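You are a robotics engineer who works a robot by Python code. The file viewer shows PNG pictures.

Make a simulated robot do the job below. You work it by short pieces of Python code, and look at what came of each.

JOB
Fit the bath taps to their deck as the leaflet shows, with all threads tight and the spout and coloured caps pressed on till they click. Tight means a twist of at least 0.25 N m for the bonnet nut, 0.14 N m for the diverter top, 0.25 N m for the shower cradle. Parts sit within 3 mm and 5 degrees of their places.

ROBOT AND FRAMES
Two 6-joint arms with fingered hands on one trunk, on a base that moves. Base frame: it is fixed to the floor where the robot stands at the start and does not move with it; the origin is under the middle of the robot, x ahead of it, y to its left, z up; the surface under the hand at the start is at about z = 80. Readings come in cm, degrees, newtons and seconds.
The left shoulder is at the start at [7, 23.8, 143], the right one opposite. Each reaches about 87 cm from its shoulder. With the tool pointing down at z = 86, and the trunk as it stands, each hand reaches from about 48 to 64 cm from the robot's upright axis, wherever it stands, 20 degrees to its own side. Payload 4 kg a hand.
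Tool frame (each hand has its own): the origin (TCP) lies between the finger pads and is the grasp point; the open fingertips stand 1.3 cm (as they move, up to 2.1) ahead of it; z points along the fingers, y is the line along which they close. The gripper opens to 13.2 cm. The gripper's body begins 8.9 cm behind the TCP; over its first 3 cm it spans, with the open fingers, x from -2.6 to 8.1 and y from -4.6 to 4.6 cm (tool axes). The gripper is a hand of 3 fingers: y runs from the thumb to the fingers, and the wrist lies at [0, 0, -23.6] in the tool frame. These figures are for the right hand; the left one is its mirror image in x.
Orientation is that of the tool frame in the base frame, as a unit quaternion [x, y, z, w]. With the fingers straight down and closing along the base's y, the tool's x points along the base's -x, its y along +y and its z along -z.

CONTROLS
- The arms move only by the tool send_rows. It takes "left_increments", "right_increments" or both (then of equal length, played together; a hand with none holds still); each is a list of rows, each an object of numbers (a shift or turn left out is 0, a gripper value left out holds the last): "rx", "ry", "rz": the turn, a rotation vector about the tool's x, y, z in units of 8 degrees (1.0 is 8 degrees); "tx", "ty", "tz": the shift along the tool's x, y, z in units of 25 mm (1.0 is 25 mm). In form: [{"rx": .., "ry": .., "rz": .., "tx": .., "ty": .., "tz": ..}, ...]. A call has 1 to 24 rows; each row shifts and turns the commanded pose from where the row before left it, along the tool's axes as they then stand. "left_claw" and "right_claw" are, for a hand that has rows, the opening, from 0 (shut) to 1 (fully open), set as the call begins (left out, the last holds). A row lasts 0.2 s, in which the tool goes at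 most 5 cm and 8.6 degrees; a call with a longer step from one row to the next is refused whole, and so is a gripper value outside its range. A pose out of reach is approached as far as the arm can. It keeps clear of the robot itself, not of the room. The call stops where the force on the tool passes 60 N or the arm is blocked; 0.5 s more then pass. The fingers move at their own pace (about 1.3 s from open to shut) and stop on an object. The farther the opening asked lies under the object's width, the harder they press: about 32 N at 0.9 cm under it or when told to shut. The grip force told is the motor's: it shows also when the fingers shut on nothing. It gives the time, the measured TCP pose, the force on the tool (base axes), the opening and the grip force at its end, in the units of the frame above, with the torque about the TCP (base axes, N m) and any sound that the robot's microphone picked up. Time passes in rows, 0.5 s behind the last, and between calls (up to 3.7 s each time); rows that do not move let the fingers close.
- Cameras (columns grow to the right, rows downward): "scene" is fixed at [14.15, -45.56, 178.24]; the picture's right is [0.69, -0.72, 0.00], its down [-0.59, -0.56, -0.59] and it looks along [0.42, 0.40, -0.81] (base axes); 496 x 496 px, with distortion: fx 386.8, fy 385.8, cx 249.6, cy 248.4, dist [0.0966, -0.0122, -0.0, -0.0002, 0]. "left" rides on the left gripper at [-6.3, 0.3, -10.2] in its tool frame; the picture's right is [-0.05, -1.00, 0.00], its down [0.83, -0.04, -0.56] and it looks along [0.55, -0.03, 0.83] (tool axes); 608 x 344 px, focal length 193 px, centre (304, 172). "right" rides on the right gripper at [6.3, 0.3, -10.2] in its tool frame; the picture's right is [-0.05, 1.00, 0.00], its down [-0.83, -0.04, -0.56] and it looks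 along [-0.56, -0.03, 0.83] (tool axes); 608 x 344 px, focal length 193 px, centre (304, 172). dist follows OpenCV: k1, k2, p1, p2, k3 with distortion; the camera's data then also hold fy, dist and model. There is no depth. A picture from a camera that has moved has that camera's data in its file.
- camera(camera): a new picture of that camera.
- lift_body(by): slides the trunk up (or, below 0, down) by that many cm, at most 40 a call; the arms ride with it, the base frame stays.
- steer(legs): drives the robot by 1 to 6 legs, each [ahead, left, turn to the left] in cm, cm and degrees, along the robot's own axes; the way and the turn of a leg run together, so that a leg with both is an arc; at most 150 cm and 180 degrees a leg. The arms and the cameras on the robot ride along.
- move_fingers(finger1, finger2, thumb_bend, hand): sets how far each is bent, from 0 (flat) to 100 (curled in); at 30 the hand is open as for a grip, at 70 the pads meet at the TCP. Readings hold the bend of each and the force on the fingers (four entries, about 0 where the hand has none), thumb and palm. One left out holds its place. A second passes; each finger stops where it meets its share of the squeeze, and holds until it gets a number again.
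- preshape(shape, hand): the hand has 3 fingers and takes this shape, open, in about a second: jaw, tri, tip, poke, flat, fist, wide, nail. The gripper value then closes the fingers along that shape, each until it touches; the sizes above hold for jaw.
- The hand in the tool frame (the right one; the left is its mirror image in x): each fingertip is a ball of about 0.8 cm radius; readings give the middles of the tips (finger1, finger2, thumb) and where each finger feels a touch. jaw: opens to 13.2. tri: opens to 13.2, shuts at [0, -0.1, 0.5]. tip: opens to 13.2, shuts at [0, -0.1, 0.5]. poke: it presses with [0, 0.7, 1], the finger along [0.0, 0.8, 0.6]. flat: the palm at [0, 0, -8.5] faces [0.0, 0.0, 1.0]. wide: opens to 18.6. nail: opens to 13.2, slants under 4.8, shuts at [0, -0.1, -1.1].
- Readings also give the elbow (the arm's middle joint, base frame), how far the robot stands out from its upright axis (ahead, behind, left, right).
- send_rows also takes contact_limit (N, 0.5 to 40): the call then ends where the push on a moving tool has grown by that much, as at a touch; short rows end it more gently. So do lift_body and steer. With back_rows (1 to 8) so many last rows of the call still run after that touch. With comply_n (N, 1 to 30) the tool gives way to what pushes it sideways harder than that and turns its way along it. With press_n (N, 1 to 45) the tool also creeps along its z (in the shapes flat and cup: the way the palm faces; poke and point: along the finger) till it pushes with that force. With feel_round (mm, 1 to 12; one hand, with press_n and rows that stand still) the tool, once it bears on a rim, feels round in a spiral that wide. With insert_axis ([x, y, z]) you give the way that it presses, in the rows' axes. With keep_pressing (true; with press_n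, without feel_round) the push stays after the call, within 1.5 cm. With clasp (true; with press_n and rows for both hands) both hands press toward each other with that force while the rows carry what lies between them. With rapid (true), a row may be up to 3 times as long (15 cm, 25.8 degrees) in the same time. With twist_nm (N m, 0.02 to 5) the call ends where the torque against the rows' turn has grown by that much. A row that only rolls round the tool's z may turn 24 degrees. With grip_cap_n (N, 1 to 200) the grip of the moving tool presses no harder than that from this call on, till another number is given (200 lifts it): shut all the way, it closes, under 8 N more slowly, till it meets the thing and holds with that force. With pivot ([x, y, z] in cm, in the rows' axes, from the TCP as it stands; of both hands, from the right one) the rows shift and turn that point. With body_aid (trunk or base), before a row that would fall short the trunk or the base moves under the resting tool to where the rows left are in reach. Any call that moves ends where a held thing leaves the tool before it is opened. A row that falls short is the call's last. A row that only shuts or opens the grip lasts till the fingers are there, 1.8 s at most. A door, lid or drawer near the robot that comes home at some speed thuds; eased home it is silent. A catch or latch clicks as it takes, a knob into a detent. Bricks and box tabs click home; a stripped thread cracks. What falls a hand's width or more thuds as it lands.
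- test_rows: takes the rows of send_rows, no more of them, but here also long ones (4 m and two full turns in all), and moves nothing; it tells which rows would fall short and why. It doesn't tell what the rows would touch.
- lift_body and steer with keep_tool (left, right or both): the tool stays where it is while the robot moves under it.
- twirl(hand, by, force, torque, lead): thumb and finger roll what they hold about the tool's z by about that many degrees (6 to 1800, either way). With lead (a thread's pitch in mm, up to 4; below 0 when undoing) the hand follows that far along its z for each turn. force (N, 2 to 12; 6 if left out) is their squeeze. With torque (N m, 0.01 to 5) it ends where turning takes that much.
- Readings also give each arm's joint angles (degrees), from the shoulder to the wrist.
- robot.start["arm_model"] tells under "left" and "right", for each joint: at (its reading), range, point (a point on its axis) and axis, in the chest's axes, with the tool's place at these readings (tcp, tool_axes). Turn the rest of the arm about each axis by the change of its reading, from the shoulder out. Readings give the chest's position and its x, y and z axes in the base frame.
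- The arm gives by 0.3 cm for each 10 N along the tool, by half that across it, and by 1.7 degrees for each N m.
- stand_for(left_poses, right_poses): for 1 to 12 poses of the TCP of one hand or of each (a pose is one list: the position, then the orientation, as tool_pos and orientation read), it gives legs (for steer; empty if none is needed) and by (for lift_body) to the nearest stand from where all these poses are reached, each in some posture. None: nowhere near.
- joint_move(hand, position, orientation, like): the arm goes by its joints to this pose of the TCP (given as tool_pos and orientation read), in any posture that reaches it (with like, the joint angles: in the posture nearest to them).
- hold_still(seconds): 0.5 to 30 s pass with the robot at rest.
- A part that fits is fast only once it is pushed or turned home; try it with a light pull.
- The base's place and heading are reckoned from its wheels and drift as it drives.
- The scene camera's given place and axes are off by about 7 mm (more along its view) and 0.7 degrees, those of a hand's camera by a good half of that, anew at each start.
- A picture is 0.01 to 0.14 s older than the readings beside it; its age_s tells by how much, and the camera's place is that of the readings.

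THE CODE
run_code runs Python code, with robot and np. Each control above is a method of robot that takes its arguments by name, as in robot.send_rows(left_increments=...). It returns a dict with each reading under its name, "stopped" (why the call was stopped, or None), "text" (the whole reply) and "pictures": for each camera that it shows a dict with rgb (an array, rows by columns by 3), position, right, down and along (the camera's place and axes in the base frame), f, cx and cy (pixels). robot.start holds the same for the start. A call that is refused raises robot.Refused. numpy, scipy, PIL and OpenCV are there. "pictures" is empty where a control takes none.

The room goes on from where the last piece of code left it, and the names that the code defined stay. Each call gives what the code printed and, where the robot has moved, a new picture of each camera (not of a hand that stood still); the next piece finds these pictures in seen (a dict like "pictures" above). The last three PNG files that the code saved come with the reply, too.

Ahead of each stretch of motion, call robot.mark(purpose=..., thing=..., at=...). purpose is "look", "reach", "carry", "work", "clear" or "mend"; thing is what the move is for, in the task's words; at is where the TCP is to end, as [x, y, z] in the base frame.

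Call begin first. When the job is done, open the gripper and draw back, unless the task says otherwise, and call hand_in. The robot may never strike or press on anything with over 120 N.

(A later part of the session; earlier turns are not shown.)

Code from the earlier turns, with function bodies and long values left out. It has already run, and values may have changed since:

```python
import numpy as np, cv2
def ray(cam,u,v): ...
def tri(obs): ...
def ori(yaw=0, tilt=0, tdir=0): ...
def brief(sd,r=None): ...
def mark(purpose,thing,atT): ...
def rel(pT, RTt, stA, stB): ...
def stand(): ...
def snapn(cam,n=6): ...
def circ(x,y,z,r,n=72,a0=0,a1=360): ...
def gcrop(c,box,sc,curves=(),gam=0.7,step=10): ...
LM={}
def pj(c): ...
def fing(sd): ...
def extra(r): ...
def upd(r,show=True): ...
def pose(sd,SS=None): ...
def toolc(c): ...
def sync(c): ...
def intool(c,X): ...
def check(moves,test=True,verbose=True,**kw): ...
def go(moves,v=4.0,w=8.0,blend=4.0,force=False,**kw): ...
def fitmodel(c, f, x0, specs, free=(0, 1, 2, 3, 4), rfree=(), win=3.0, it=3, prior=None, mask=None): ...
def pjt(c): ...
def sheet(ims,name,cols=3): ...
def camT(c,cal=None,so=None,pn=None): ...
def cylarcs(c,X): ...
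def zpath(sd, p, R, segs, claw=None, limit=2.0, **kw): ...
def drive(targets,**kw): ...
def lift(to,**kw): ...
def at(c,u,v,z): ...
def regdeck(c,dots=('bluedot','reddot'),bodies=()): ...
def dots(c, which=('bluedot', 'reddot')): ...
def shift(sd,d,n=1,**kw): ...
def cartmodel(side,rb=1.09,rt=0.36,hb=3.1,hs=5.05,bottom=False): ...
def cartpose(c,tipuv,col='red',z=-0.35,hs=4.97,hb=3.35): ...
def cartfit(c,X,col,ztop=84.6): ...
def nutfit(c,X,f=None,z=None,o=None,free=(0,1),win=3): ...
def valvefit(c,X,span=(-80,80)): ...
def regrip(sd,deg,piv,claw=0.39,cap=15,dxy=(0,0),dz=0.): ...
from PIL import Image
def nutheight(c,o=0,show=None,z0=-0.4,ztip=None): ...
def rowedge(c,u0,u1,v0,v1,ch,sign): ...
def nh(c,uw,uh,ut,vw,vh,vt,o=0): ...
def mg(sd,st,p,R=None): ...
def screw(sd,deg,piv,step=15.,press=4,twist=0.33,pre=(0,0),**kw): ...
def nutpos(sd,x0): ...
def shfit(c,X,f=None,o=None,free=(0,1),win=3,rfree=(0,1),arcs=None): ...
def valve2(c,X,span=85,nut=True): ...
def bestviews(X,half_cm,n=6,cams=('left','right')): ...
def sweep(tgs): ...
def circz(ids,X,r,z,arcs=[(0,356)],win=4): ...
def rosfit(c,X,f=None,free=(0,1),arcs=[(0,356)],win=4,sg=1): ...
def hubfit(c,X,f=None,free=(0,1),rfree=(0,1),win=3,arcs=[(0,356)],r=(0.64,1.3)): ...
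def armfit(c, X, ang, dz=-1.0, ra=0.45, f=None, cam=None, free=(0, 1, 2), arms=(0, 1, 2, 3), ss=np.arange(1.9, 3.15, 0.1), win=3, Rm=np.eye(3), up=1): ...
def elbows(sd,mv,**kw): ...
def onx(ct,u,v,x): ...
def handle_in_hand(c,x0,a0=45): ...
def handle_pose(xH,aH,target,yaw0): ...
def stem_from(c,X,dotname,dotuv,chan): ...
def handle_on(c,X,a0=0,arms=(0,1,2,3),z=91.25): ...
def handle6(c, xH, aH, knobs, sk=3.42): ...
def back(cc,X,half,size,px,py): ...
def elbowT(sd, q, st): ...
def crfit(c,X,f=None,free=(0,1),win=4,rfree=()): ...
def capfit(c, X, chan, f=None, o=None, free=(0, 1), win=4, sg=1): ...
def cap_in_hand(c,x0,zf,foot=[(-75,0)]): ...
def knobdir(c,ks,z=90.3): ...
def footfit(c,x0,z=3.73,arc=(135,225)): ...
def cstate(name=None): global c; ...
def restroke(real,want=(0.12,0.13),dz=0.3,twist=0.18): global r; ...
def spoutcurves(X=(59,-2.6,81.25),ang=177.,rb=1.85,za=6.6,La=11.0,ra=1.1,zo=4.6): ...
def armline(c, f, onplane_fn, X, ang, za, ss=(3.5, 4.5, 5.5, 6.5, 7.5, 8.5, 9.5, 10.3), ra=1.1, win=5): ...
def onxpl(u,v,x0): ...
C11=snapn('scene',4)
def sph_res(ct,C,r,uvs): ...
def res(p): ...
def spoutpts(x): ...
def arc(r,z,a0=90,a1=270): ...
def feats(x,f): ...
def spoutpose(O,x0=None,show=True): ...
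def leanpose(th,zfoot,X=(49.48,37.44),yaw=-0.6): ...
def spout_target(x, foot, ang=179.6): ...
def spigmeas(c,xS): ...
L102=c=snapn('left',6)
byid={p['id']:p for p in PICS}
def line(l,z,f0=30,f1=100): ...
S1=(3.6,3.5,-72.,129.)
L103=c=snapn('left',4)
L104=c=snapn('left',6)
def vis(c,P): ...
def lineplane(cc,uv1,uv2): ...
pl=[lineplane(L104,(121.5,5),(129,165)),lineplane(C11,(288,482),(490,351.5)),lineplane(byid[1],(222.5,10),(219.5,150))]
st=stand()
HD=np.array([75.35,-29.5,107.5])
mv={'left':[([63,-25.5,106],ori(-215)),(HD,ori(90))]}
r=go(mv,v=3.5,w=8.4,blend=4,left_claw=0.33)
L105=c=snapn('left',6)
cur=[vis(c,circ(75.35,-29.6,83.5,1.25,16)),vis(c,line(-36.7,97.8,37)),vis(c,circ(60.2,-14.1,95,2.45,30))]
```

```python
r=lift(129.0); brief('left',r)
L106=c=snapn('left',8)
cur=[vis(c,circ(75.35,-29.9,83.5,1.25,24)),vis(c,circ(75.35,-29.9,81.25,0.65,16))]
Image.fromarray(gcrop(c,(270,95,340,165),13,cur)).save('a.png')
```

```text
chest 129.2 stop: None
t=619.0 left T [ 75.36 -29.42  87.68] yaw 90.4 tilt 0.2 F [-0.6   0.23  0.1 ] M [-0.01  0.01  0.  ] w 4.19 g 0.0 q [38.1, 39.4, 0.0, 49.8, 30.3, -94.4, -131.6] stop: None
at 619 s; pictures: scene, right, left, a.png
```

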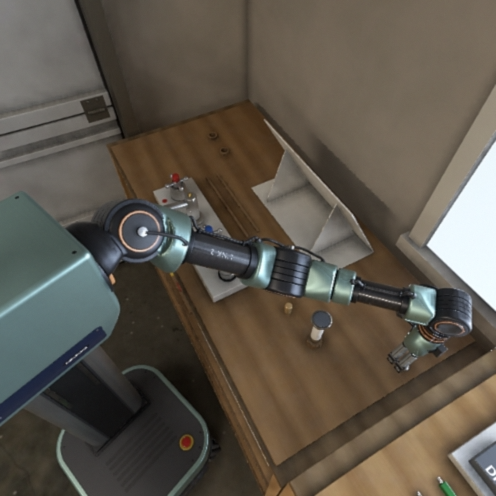

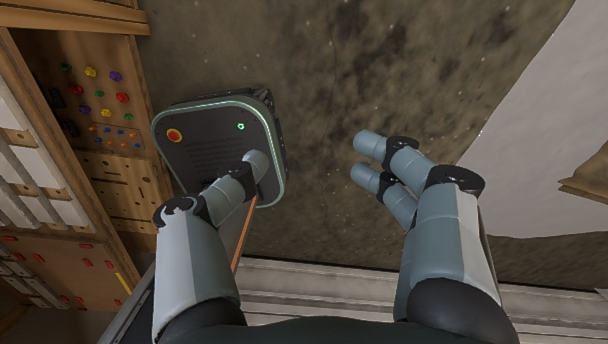

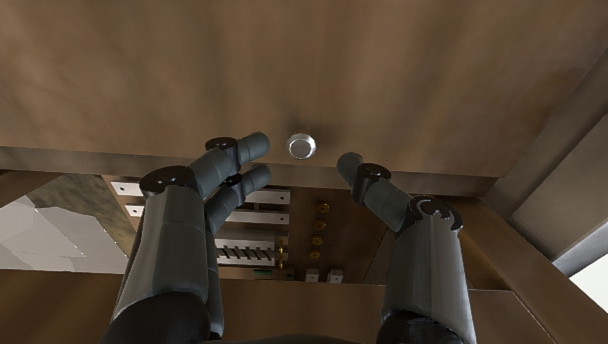

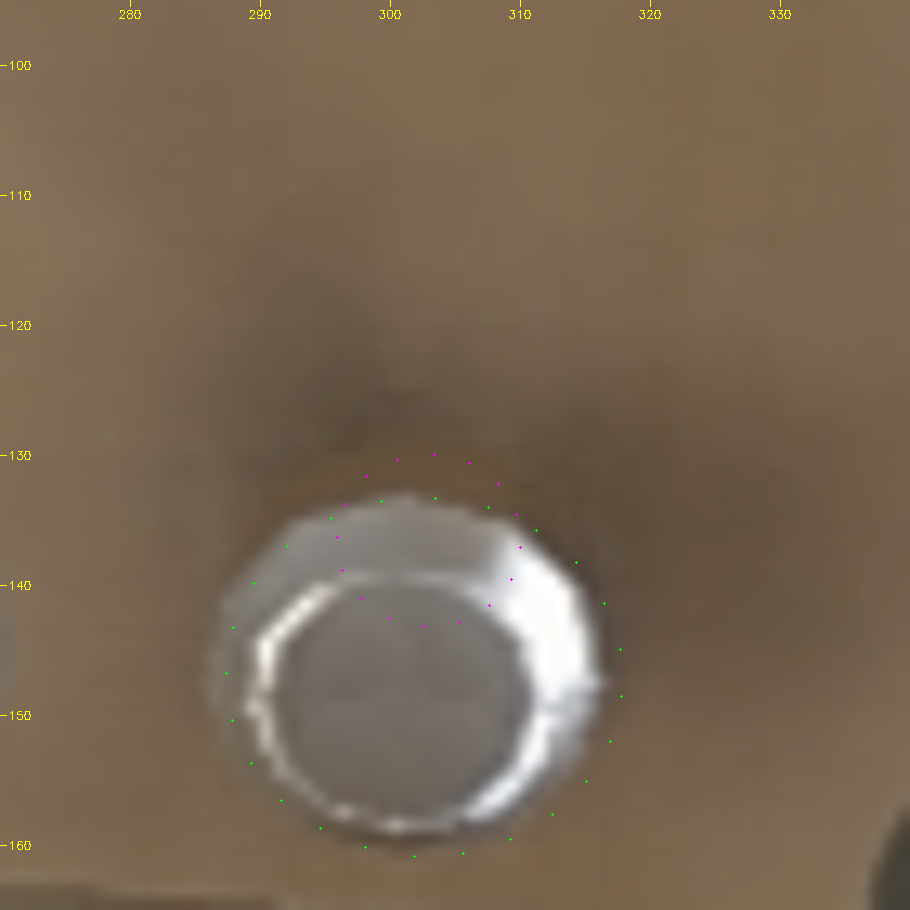

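```python
def zon(cc,u,v,X,r):
    # height at which the ray meets the near (r>0) or far (r<0) side of the axis X
    ct=camT(cc); d=ray(ct,u,v); w=np.array(X[:2])-ct['position'][:2]; D=np.linalg.norm(w)-r; return ct['position'][2]+d[2]*D/np.linalg.norm(d[:2])
for i,fe in ((150,[(300.3,284,.67),(300.3,291.7,1.2),(300.3,298.2,1.22),(300.6,302,.9),(300.8,307.3,-.9)]),(33,[(132,290,.67),(128.5,299.5,1.2),(123.5,307.3,1.22),(122,310.3,.9),(120.5,318,-.9)])):
    cc=byid[i]; ct=camT(cc); P=at(cc,fe[0][0],fe[0][1],81.25); w=P[:2]-ct['position'][:2]; X=P[:2]+w/np.linalg.norm(w)*fe[0][2]; print(i,X,[round(float(zon(cc,u,v,X,r_)-81.25),2) for u,v,r_ in fe])
def knobfit(c,f,x0,sgn=-1,free=(0,1),win=3):
    # x0: centre of the top face; sgn=-1 in the table frame, +1 in the tool frame
    a=(cylarcs(c,x0)+180) if sgn<0 else 180
    return fitmodel(c,f,[*x0,0,0][:5],[(0.93,0,[(a+110,a+250)],0),(1.22,sgn*0.42,[(a-85,a+85)],0)],free=free,win=win)
for zt_ in (83.6,83.75,83.9):
    x,rs,e,cv=knobfit(c,pj(c),[75.25,-29.8,zt_]); x5,rs,e5,cv5=knobfit(L105,pj(L105),[75.35,-29.95,zt_],win=2); print(x[:3],round(e,2),intool(c,x[:3]),x5[:3])
sheet([gcrop(c,(275,120,330,170),14,cv)],'a.png',1)
```

```text
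150 [ 75.44 -29.94] [0.0, 1.38, 2.28, 2.65, 2.62]
33 [ 74.89 -29.75] [0.0, 1.27, 2.17, 2.39, 2.65]
[ 75.2  -30.02  83.6 ] 0.14 [0.71 0.22 3.99] [ 75.35 -30.23  83.6 ]
[ 75.2  -29.95  83.75] 0.21 [0.64 0.22 3.84] [ 75.35 -30.19  83.75]
[ 75.21 -29.89  83.9 ] 0.24 [0.58 0.21 3.69] [ 75.35 -30.16  83.9 ]
at 619 s; pictures: a.png
```

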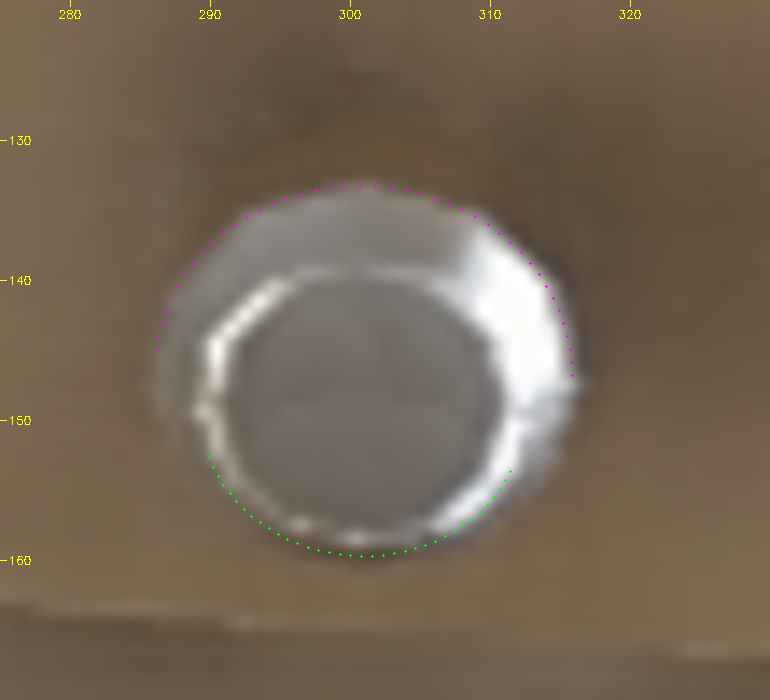

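```python
sync(c); Rg=ori(90); tg=np.array([75.21,-29.90,83.47])-Rg@np.array([0.1,0.2,0])
mark('reach','diverter top',tg)
r=zpath('left',tg,Rg,[(1.6,0.9),(0,0.4)],limit=2.5)
L107=c=snapn('left',8); p,R=toolc(c); print(p)
zt_=intool(c,[75.21,-29.9,83.87])[2]
x,rs,e,cv=knobfit(c,pjt(c),[0.1,0.2,zt_],sgn=1,win=5); print(x[:3],e)
x2,rs,e,cv2b=knobfit(c,pjt(c),x[:3],sgn=1,free=(0,1,2)); print(x2[:3],e)
Image.fromarray(gcrop(c,(245,125,365,205),10,cv)).save('a.png'); fing('left')
```

```text
t=621.2 left T [ 75.5  -30.    83.44] yaw 89.7 tilt 0.3 F [0.58 1.45 0.  ] M [ 0.01 -0.02 -0.01] w 4.19 g 0.0 q [40.4, 36.5, 0.0, 40.3, 27.1, -86.8, -134.9] stop: None
  above ref: -0.03 7 rows
[ 75.54 -29.86  83.46]
[ 0.09  0.26 -0.41] 0.37302882972022167
[ 0.29  0.24 -0.03] 0.30016431357402584
  tips [[-1.25, 2.89, 0.54], [1.19, 2.91, 0.47], [-0.09, -3.04, 0.41]] ff [0.0, 0.0, 0.0, 0.1, 0.0, 0.0] bend [57.0, 57.0, 57.0]
at 621 s; pictures: scene, left, a.png
```

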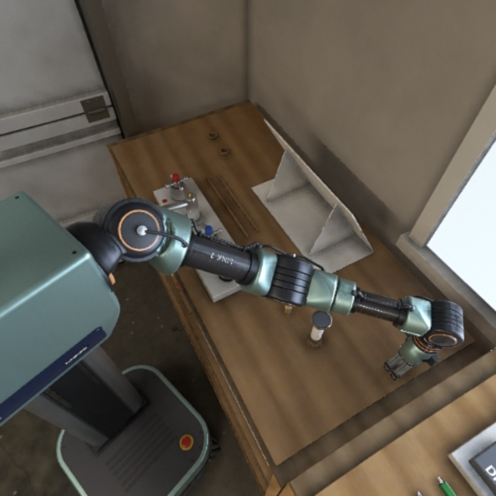

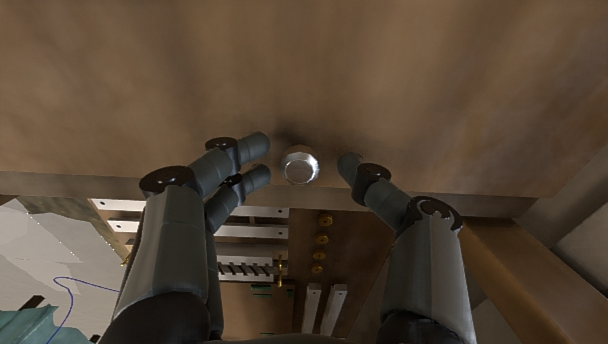

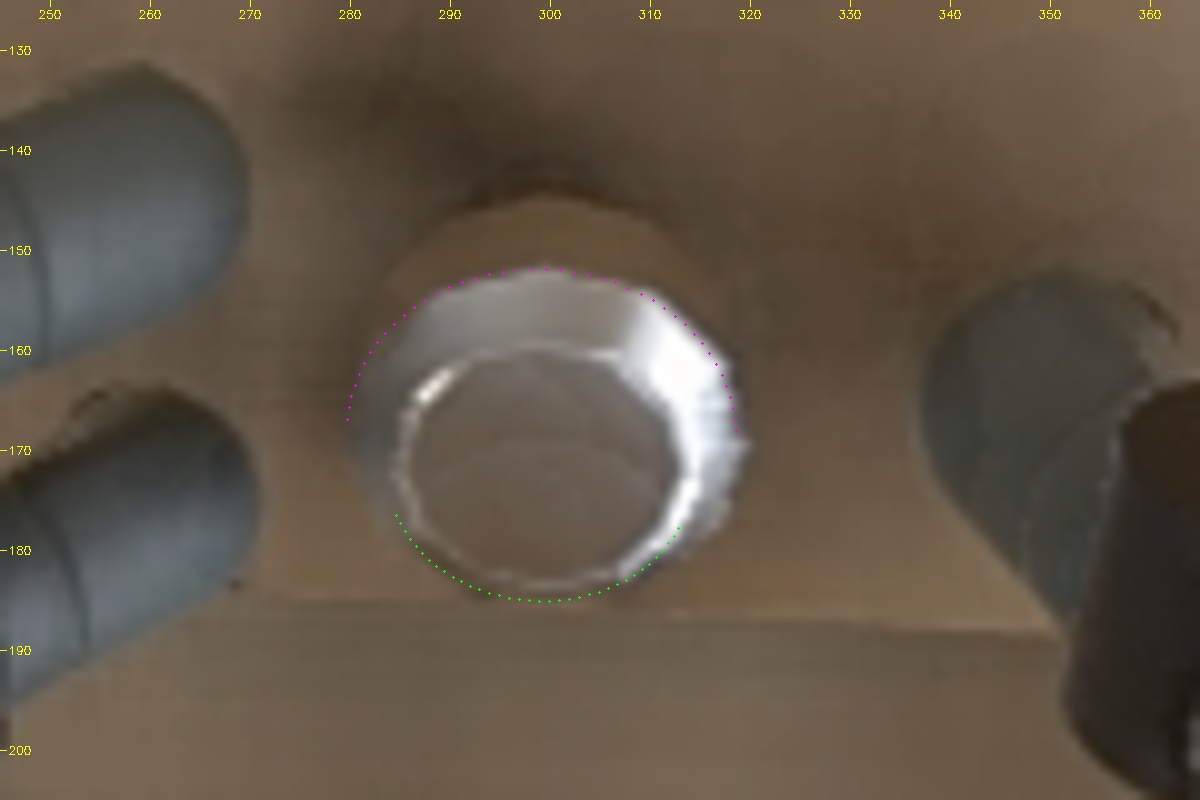

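```python
r=upd(robot.send_rows(left_increments=[dict(ty=0.05/2.5)]+[dict(tx=0.)]*5,left_claw=0.0,grip_cap_n=10)); brief('left',r); extra(r); fing('left')
L108=c=snapn('left',8)
x,rs,e,cv=knobfit(c,pjt(c),[0.1,0.2,-0.41],sgn=1,win=4); print(x[:3],e)
sheet([gcrop(L107,(255,125,355,205),9),gcrop(c,(255,125,355,205),9,cv)],'a.png',2)
```

```text
t=623.4 left T [ 75.51 -30.02  83.44] yaw 89.7 tilt 0.4 F [ 0.25 -0.13 -0.9 ] M [-0.03 -0.03 -0.03] w 1.68 g 10.0 q [40.3, 36.5, 0.0, 40.4, 27.1, -86.8, -134.9] stop: None
  > left_touch: [[-0.74, 1.15, 0.47], [0.87, 1.12, 0.46], [0.13, -1.13, 0.39]]
  tips [[-1.16, 1.56, 0.5], [1.15, 1.65, 0.49], [-0.02, -1.64, 0.41]] ff [3.9, 5.8, 0.0, 0.0, 9.7, 0.0] bend [66.0, 65.0, 65.0]
[ 0.07  0.21 -0.41] 0.3964070497392984
at 623 s; pictures: scene, left, a.png
```

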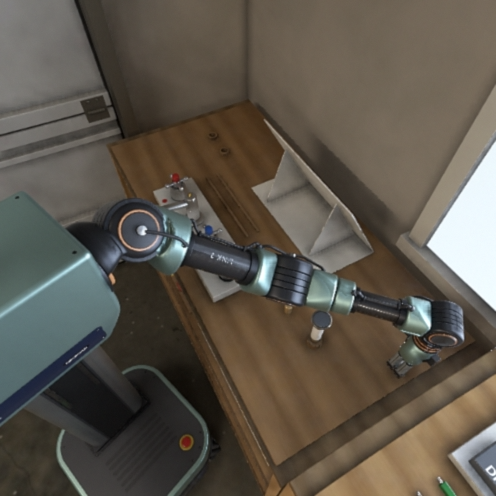

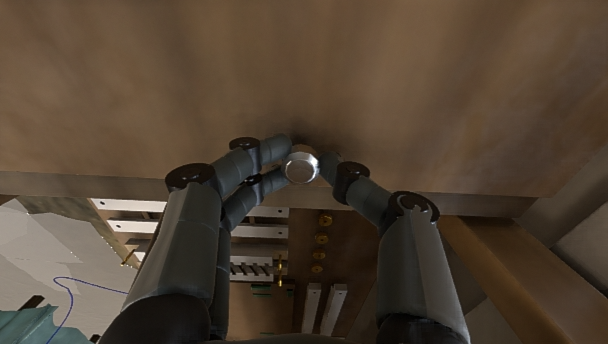

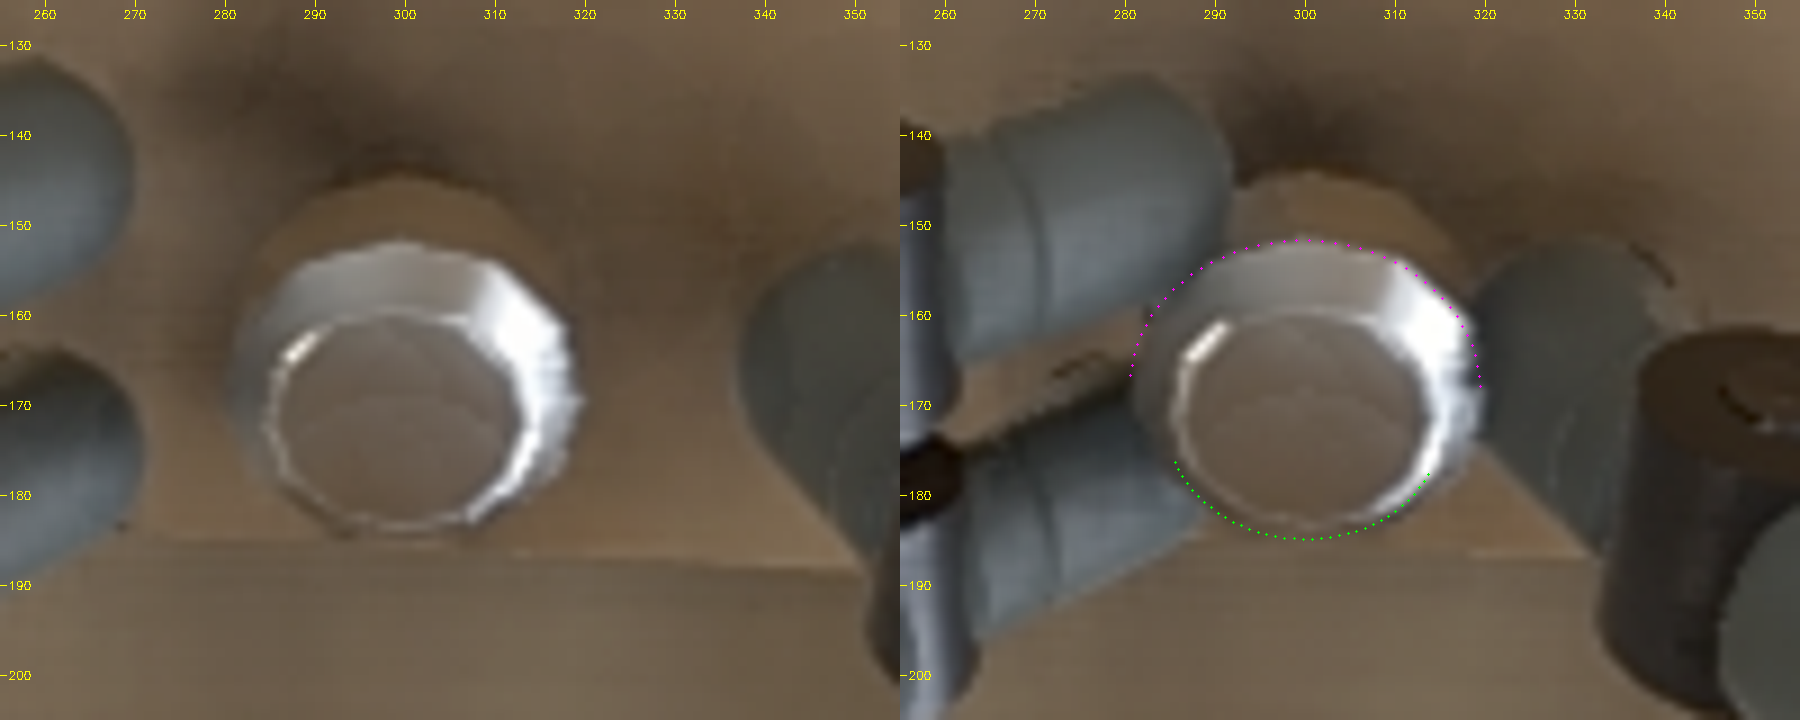

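```python
mark('carry','diverter top',[49.48,37.44,97.3])
r=lift(149.0); brief('left',r); fing('left')
L109=c=snapn('left',8)
x,rs,e,cv=knobfit(c,pjt(c),[0.1,0.2,-0.41],sgn=1,win=4); print(x[:3],e)
sheet([gcrop(L108,(255,125,355,205),9),gcrop(c,(255,125,355,205),9,cv)],'a.png',2)
# the spout's pin, from earlier pictures
Image.fromarray(np.hstack([gcrop(L103,(370,105,420,155),12),gcrop(L102,(275,160,325,210),12)])).save('b.png')
```

```text
chest 148.67 stop: None
  > left_touch: [[-0.75, 1.12, 0.52], [0.9, 1.15, 0.43], [0.07, -1.09, 0.47]]
t=626.3 left T [ 75.49 -30.05 103.19] yaw 89.7 tilt 0.2 F [ 0.76 -0.39 -0.1 ] M [0.01 0.   0.01] w 1.68 g 10.7 q [40.3, 36.5, 0.0, 40.7, 27.1, -87.3, -134.7] stop: None
  tips [[-1.16, 1.56, 0.5], [1.15, 1.65, 0.49], [-0.02, -1.64, 0.41]] ff [3.9, 5.7, 0.0, 0.0, 9.6, 0.1] bend [66.0, 65.0, 65.0]
[ 0.06  0.17 -0.41] 0.29131318188333055
at 626 s; pictures: scene, right, left, a.png, b.png
```

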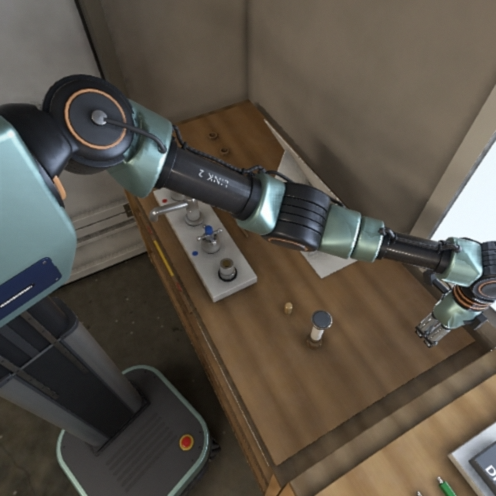

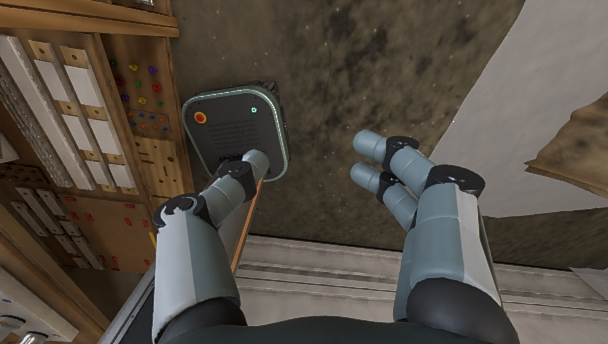

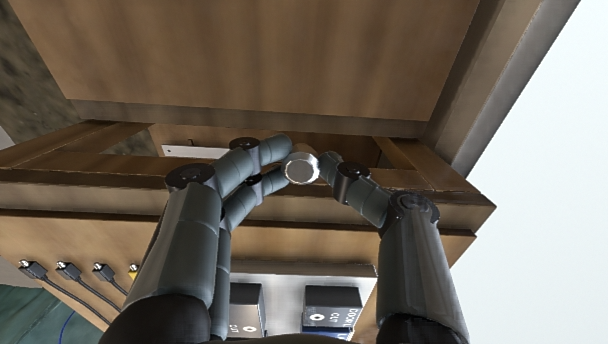

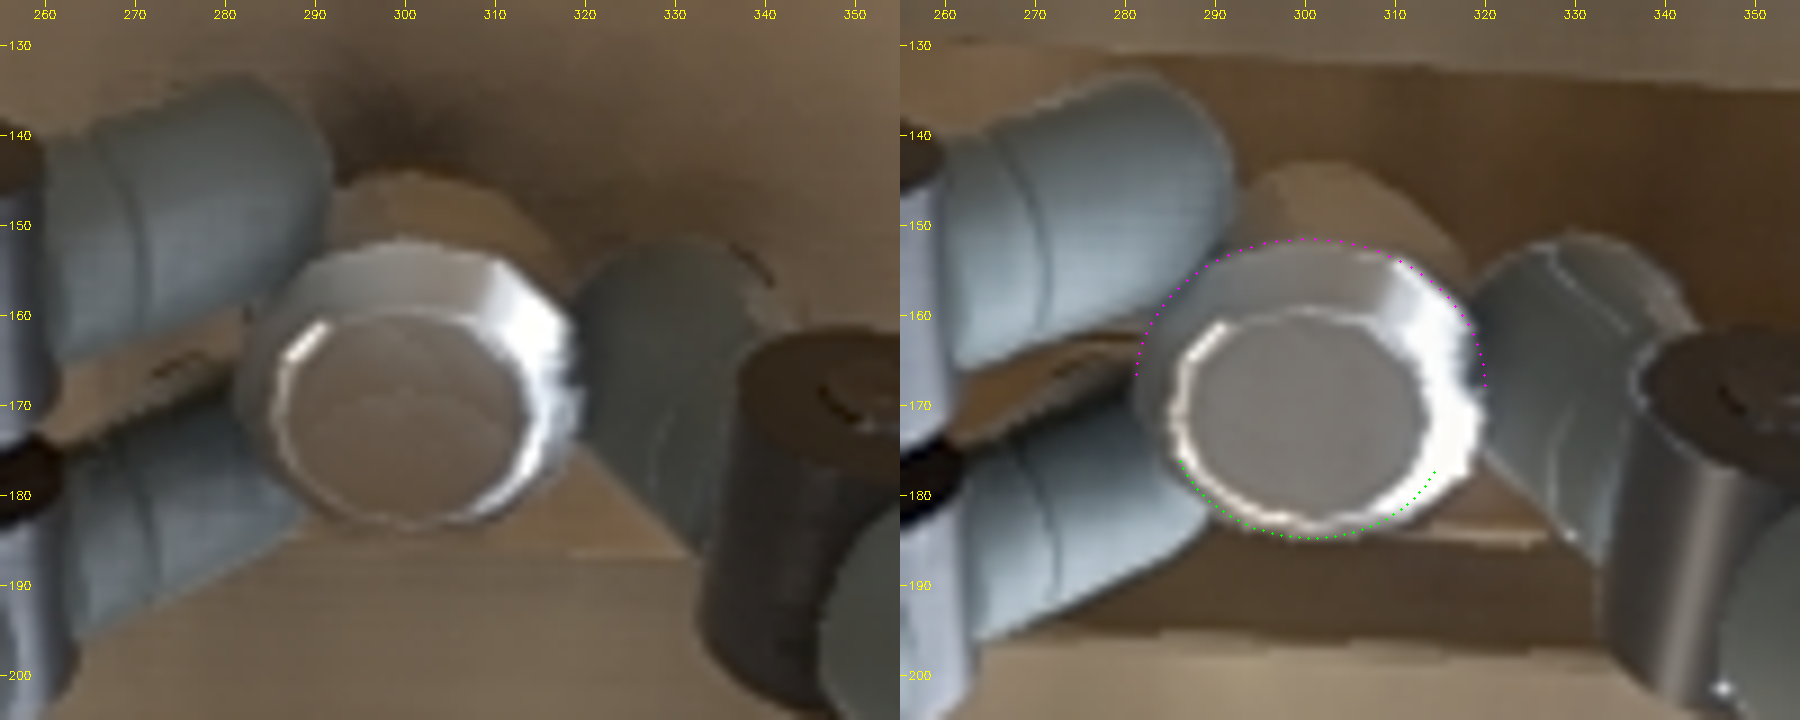

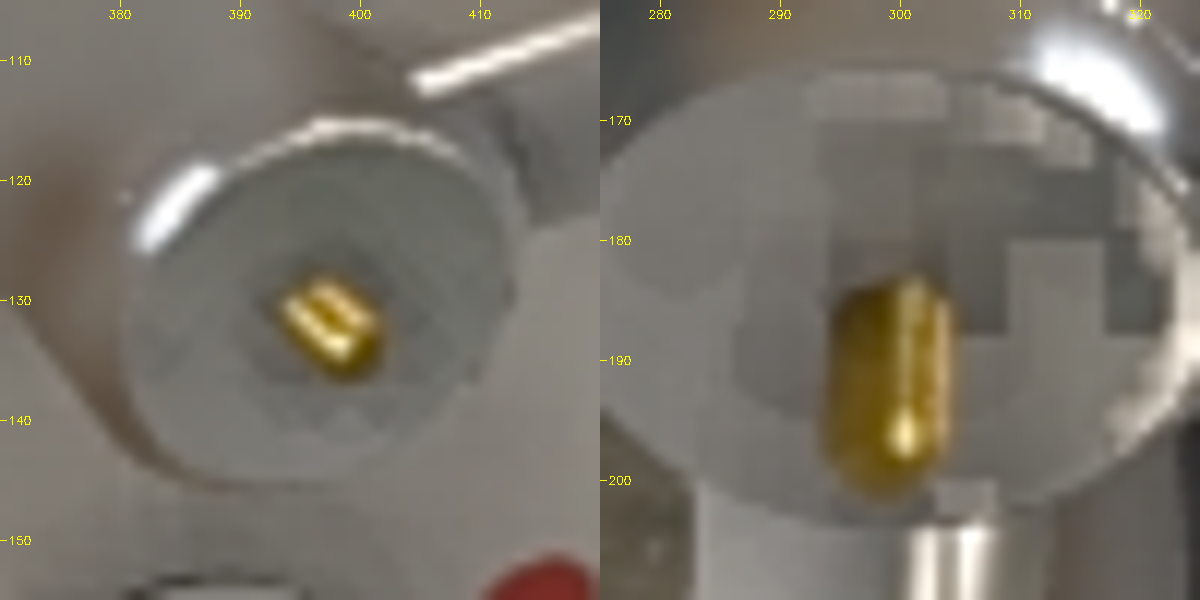

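```python
print(tri([(camT(L103),399.0,133.7),(camT(L102),298.3,197.5)]))
print('neck edge',pjt(c)([0.06-0.67,0.17,2.21]),'head edge',pjt(c)([0.06-1.22,0.17,0.92]))
st=stand(); S2=(3.6,7.0,-15.,st[3])
for z in (100.2,97.2): print(mg('left',S2,[49.48,37.44,z],ori(40)))
pA,RA=rel([53.5,30,102.3],ori(-95),st,S2); print(pA)
p,R=pose('left')
mv={'left':[((p+pA)/2+[0,0.5,0.3],ori(150)),(pA,RA)]}
print(check(mv,v=3.0,w=8.4,blend=4))
```

```text
(array([49.49, 37.29, 96.2 ]), [np.float64(0.08421858832499014), np.float64(0.08421858832499284)])
neck edge [[301.73 144.12]] head edge [[301.81 144.94]]
(np.float64(24.06940317861877), array([-12.33,  43.95,   0.  , 107.99,  42.71, -90.93, 157.38]))
(np.float64(26.130984032982823), array([-11.81,  39.27,   0.  , 103.52,  38.3 , -88.87, 153.52]))
[ 49.53 -26.28 102.3 ]
left 16 rows, ik 0.01 dq 12 end [   2.   24.    0.  105.   25. -106.   17.] min [   2.   24.    0.   41.   25. -106. -135.] max [ 40.  37.   0. 105.  35. -87.  17.] elbow l -8.0 4.0 z 120.0
True
at 626 s; pictures: scene
```

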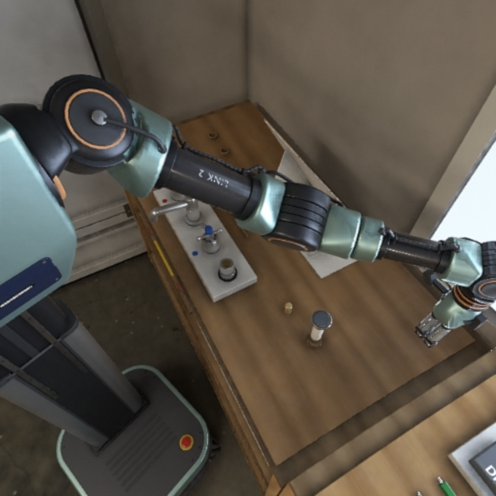

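```python
r=go(mv,v=3.0,w=8.4,blend=4)
assert not r['stopped']
sweep([S2[:3]])
r=drive([S2[:3]]); brief('left',r); fing('left')
L110=c=snapn('left',6)
x,rs,e,cv=knobfit(c,pjt(c),[0.1,0.2,-0.41],sgn=1,win=4); print(x[:3],e)
cur=[vis(c,circ(49.48,37.44,95.1,1.6,30)),vis(c,np.array([LM[k] for k in ('dFR','dNR','dFL','dNL','reddot','bluedot')]))]
Image.fromarray(gcrop(c,(0,0,608,344),3,cur,step=50)).save('a.png')
```

```text
t=630.1 left T [ 49.48 -26.05 102.4 ] yaw -152.4 tilt 0.3 F [ 0.63 -0.01 -0.7 ] M [ 0.   -0.01  0.02] w 1.68 g 10.2 q [2.2, 24.4, 0.0, 105.9, 25.3, -106.9, 16.7] stop: None
  > left_touch: [[-0.83, 1.03, 0.51], [0.9, 1.1, 0.54], [0.14, -1.08, 0.42]]
Lel loc [ 11.  37. 120.] f 24.1 42.2 l 4.5 40.2 end [ 24.1  40.2 119.8]
Rel loc [ -2. -43. 125.] f -38.1 -9.8 l -33.7 -7.8 end [ -9.8 -33.7 124.8]
L loc [ 42.  35. 102.] f 49.9 58.7 l -25.4 30.1 end [ 53.3  30.1 102.4]
R loc [ 28. -35.  96.] f -21.1 21.5 l -39.4 -33.9 end [ 21.5 -33.9  96.3]
base loc [0. 0. 0.] f 3.3 3.9 l 3.4 7.0 end [3.6 7.  0. ]
stand [  4.08   7.3  -12.8  148.72] stop: None
  > left_touch: [[-0.81, 1.1, 0.49], [0.91, 1.08, 0.54], [0.06, -1.02, 0.44]]
t=632.9 left T [ 52.73  31.66 102.33] yaw -93.0 tilt 0.4 F [-0.47  0.79 -1.2 ] M [-0.03 -0.01 -0.01] w 1.7 g 10.1 q [2.3, 24.5, 0.0, 105.8, 25.5, -106.8, 16.6] stop: None
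  tips [[-1.19, 1.49, 0.52], [1.15, 1.65, 0.49], [-0.02, -1.64, 0.41]] ff [3.9, 5.8, 0.0, 0.0, 9.0, 0.0] bend [66.0, 65.0, 65.0]
[ 0.1   0.19 -0.41] 0.21170240270801086
at 633 s; pictures: scene, right, left, a.png
```

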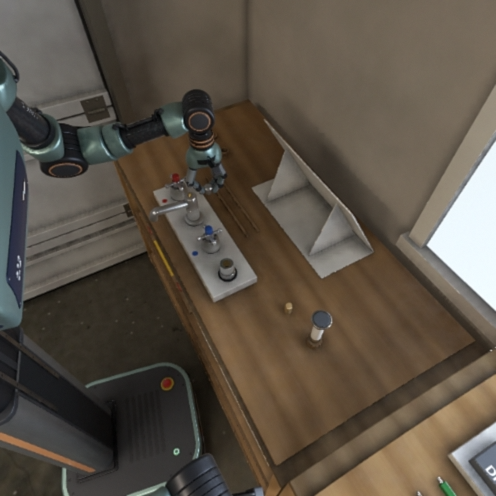

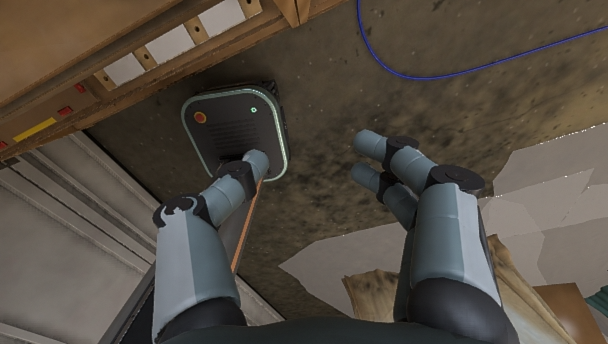

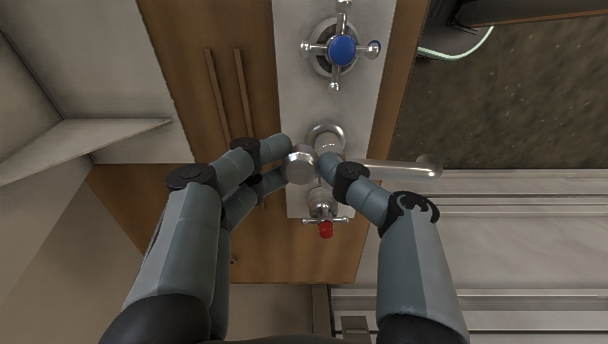

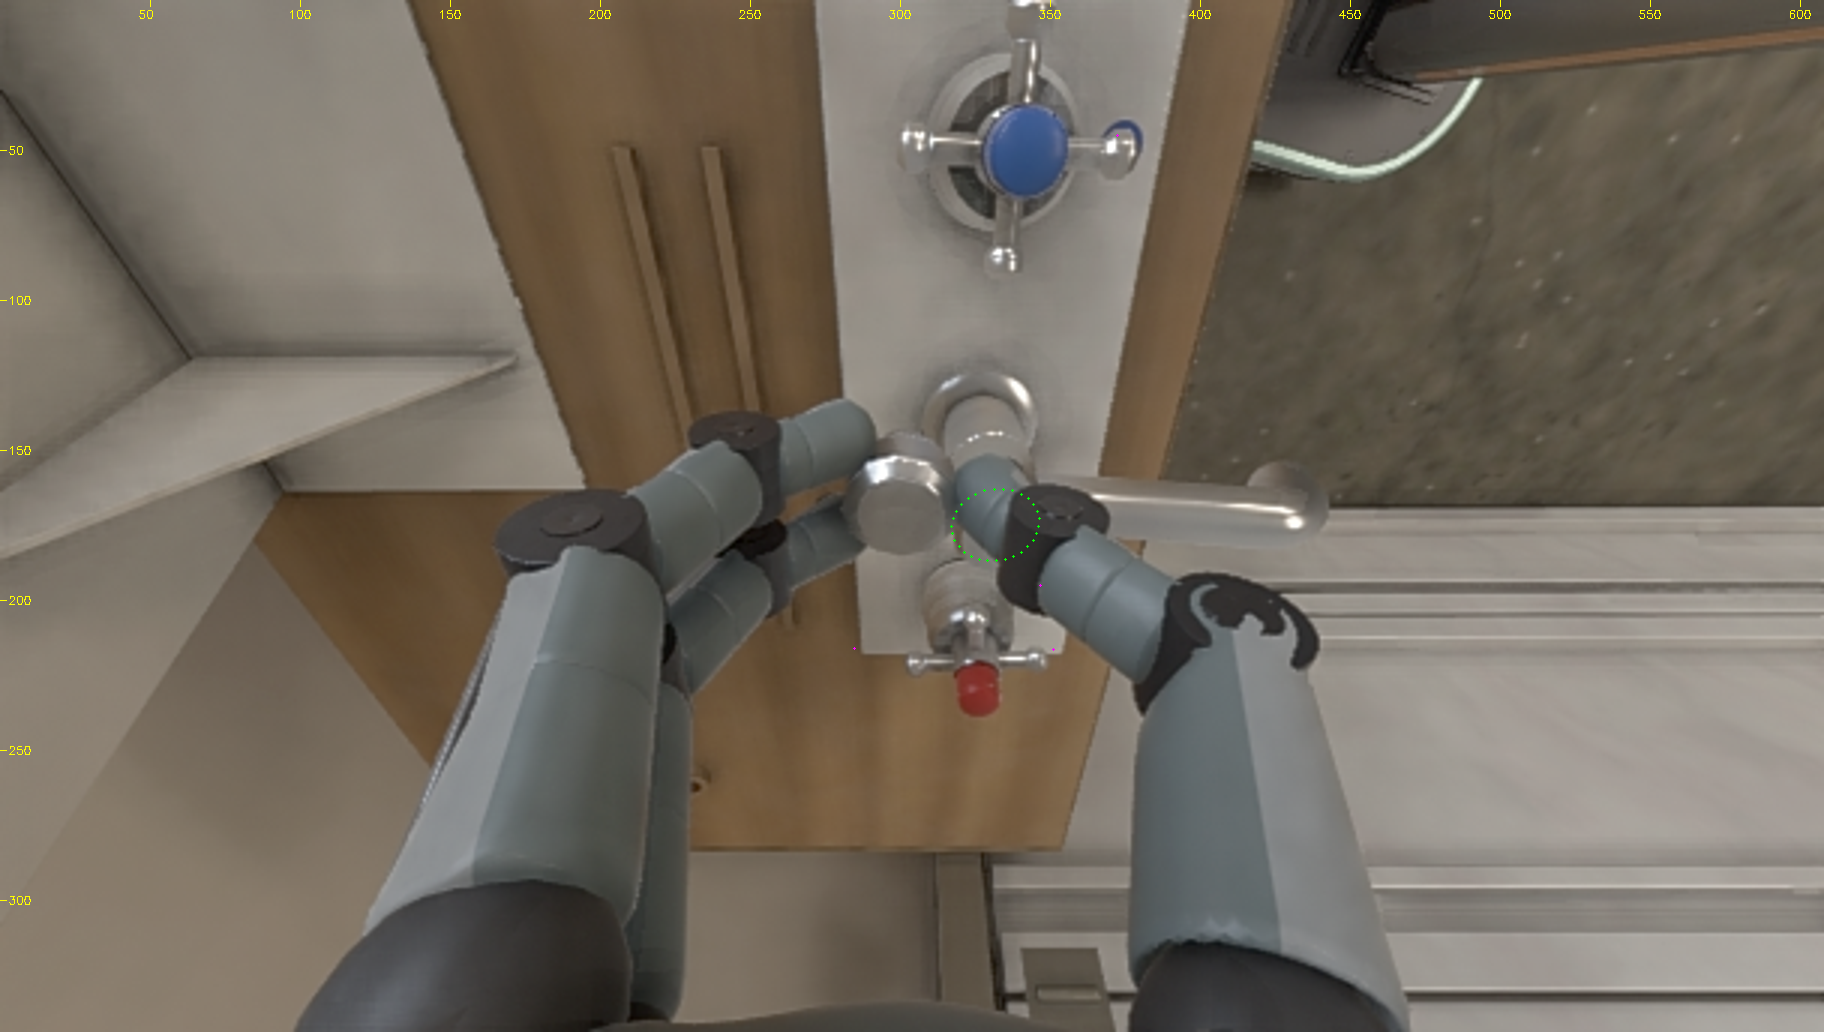

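```python
print('dFL',at(c,287.2,217.8,84.27)-LM['dFL'],'dNL',at(c,353.8,217.6,84.27)-LM['dNL'])
xk,rs,e,cvk=fitmodel(c,pj(c),[49.0,25.6,92.6,0,0],[(1.13,0,[(0,356)],0)],free=(0,1),rfree=(0,),win=4); print('cap',xk[:3],rs,e)
a=cylarcs(c,[49.3,37.5,84.4])+180
xr,rs,e,cvr=fitmodel(c,pj(c),[49.2,37.5,84.8,0,0],[(2.95,0,[(a-90,a+90)],0)],free=(0,1),win=4); print('rosette',xr[:3],rs,e)
xs,rs,e,cvs=fitmodel(c,pj(c),[49.2,37.5,85.87,0,0],[(1.95,0,[(a-80,a+80)],0)],free=(0,1),win=4); print('foot',xs[:3],rs,e)
Image.fromarray(gcrop(c,(290,10,390,190),6,[cvk[0],cvr[0],cvs[0]])).save('a.png')
```

```text
dFL [-0.48  0.51  0.  ] dNL [-0.59  0.33  0.  ]
cap [49.16 25.64 92.6 ] [1.32] 0.4407004068497581
rosette [49.11 38.15 84.8 ] [2.95] 0.15515468994554604
foot [48.66 37.79 85.87] [1.95] 0.9380408478358393
at 633 s; pictures: a.png
```

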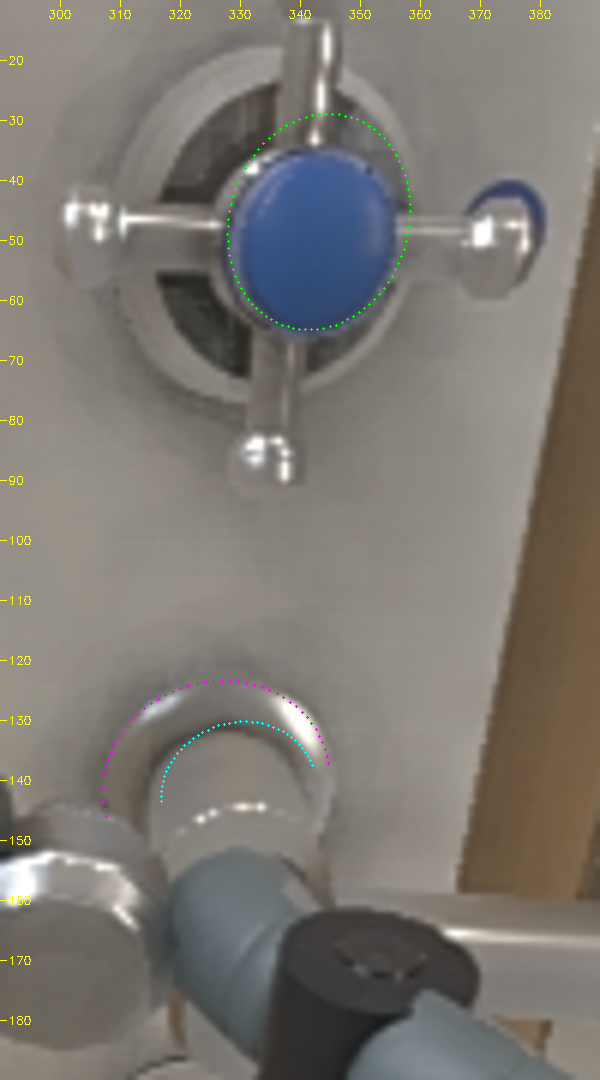

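```python
Rh_=ori(45); HVd=np.array([49.13,37.9,100.25])-Rh_@np.array([0.08,0.19,0])
p,R=pose('left')
mv={'left':[((p+HVd)/2+[0,0,0.4],ori(-24)),(HVd,Rh_)]}
print(check(mv,v=3.0,w=8.4,blend=3))
r=go(mv,v=3.0,w=8.4,blend=3)
L111=c=snapn('left',8); print(toolc(c)[0])
x,rs,e,cv=knobfit(c,pjt(c),[0.1,0.2,-0.41],sgn=1,win=4); print(x[:3],e)
Image.fromarray(gcrop(c,(255,95,355,195),11,[pj(c)(circ(49.13,37.9,95.15,1.57,40)),pj(c)(circ(49.13,37.9,95.15,0.27,12)),pj(c)(circ(49.13,37.9,96.2,0.27,12))])).save('a.png')
```

```text
left 18 rows, ik 0.02 dq 9 end [ -9.  39.   0. 107.  39. -95. 158.] min [  -9.   24.    0.  105.   25. -107.   17.] max [  2.  39.   0. 107.  39. -95. 158.] elbow l 41.0 49.0 z 120.0
True
t=637.2 left T [ 49.32  37.88 100.35] yaw 45.2 tilt 0.1 F [0.79 0.47 0.2 ] M [-0.04 -0.01  0.01] w 1.7 g 10.3 q [-9.6, 40.0, 0.0, 107.9, 39.5, -94.1, 159.3] stop: None
  > left_touch: [[-0.82, 1.07, 0.49], [0.82, 1.08, 0.53], [0.06, -0.93, 0.43]]
[ 49.06  38.03 100.42]
[ 0.04  0.17 -0.41] 0.43740676287020935
at 637 s; pictures: scene, left, a.png
```

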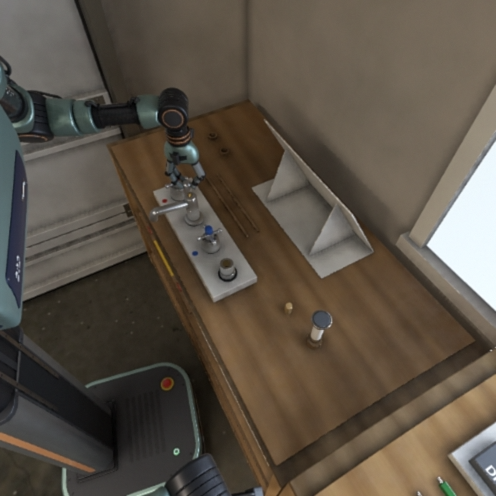

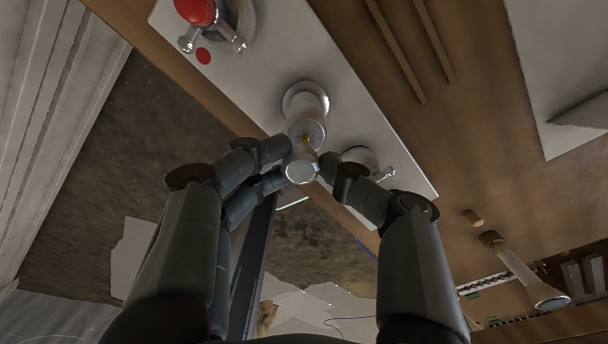

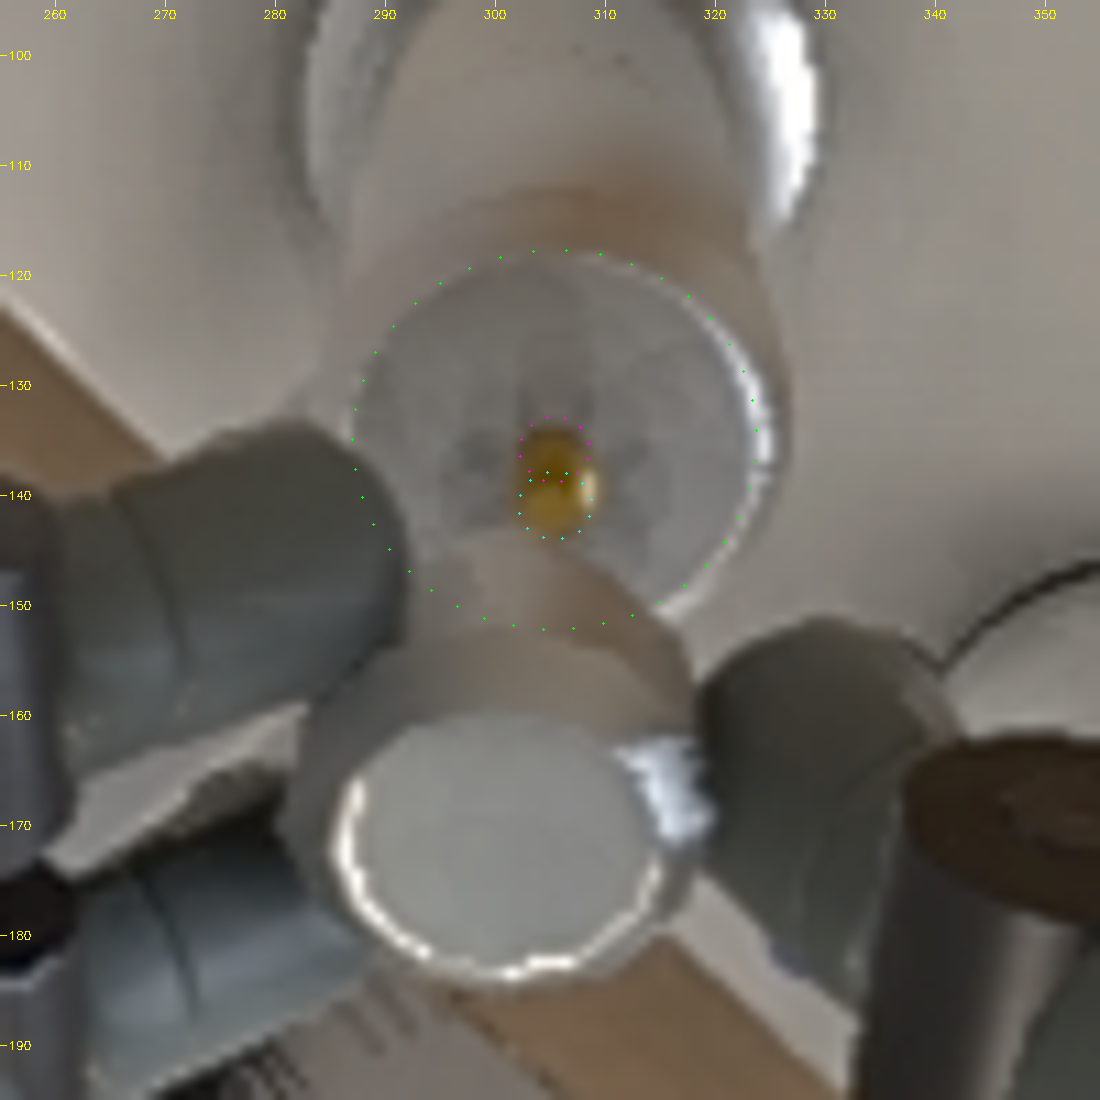

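```python
Pp=at(c,305.4,141.2,96.2); Pb=at(c,305.5,136.2,95.15)
xt,rs,e,cvt=fitmodel(c,pj(c),[49.13,37.9,95.15,0,0],[(1.6,0,[(-50,130)],0)],free=(0,1),win=2); print(Pp,Pb,xt[:3],e)
print('in tool',intool(c,Pp),intool(c,Pb),intool(c,xt[:3]))
sync(c); p,R=pose('left'); yaw=np.degrees(np.arctan2(-R[0,1],R[1,1])); Rv=ori(yaw)
PIN=(Pp[:2]+Pb[:2]+xt[:2])/3; tg=np.array([*PIN,95.15+2.21])-Rv@np.array([0.07,0.19,0]); print(tg,tg-p)
mark('carry','diverter top',tg)
r=zpath('left',tg,Rv,[(1.9,0.3)],limit=2.0)
L112=c=snapn('left',8); p,R=toolc(c); print(p)
xt,rs,e,cvt=fitmodel(c,pj(c),[*PIN,95.15,0,0],[(1.6,0,[(-50,130)],0)],free=(0,1),win=3); print(xt[:3],e,'in tool',intool(c,xt[:3]))
Image.fromarray(gcrop(c,(255,95,355,195),11,[cvt[0],pj(c)(circ(*xt[:3],0.27,12))])).save('a.png')
```

```text
[49.11 37.89 96.2 ] [49.12 37.87 95.15] [49.15 37.84 95.15] 0.1748999813658815
in tool [ 0.06 -0.13  4.22] [ 0.07 -0.14  5.27] [ 0.07 -0.18  5.27]
[49.31 37.78 97.36] [ 0.25 -0.25 -3.06]
t=638.6 left T [49.58 37.64 99.25] yaw 45.2 tilt 0.1 F [-0.51 -0.69 -1.  ] M [-0.    0.01  0.  ] w 1.7 g 10.1 q [-8.6, 37.5, 0.0, 105.6, 37.2, -93.8, 157.3] stop: None
  > left_touch: [[-0.84, 1.09, 0.49], [0.94, 1.1, 0.46], [0.14, -0.95, 0.38]]
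  above ref: 1.89 5 rows
[49.52 37.71 99.12]
[49.14 37.81 95.15] 0.19184643871943685 in tool [0.19 0.34 3.97]
at 639 s; pictures: scene, left, a.png
```

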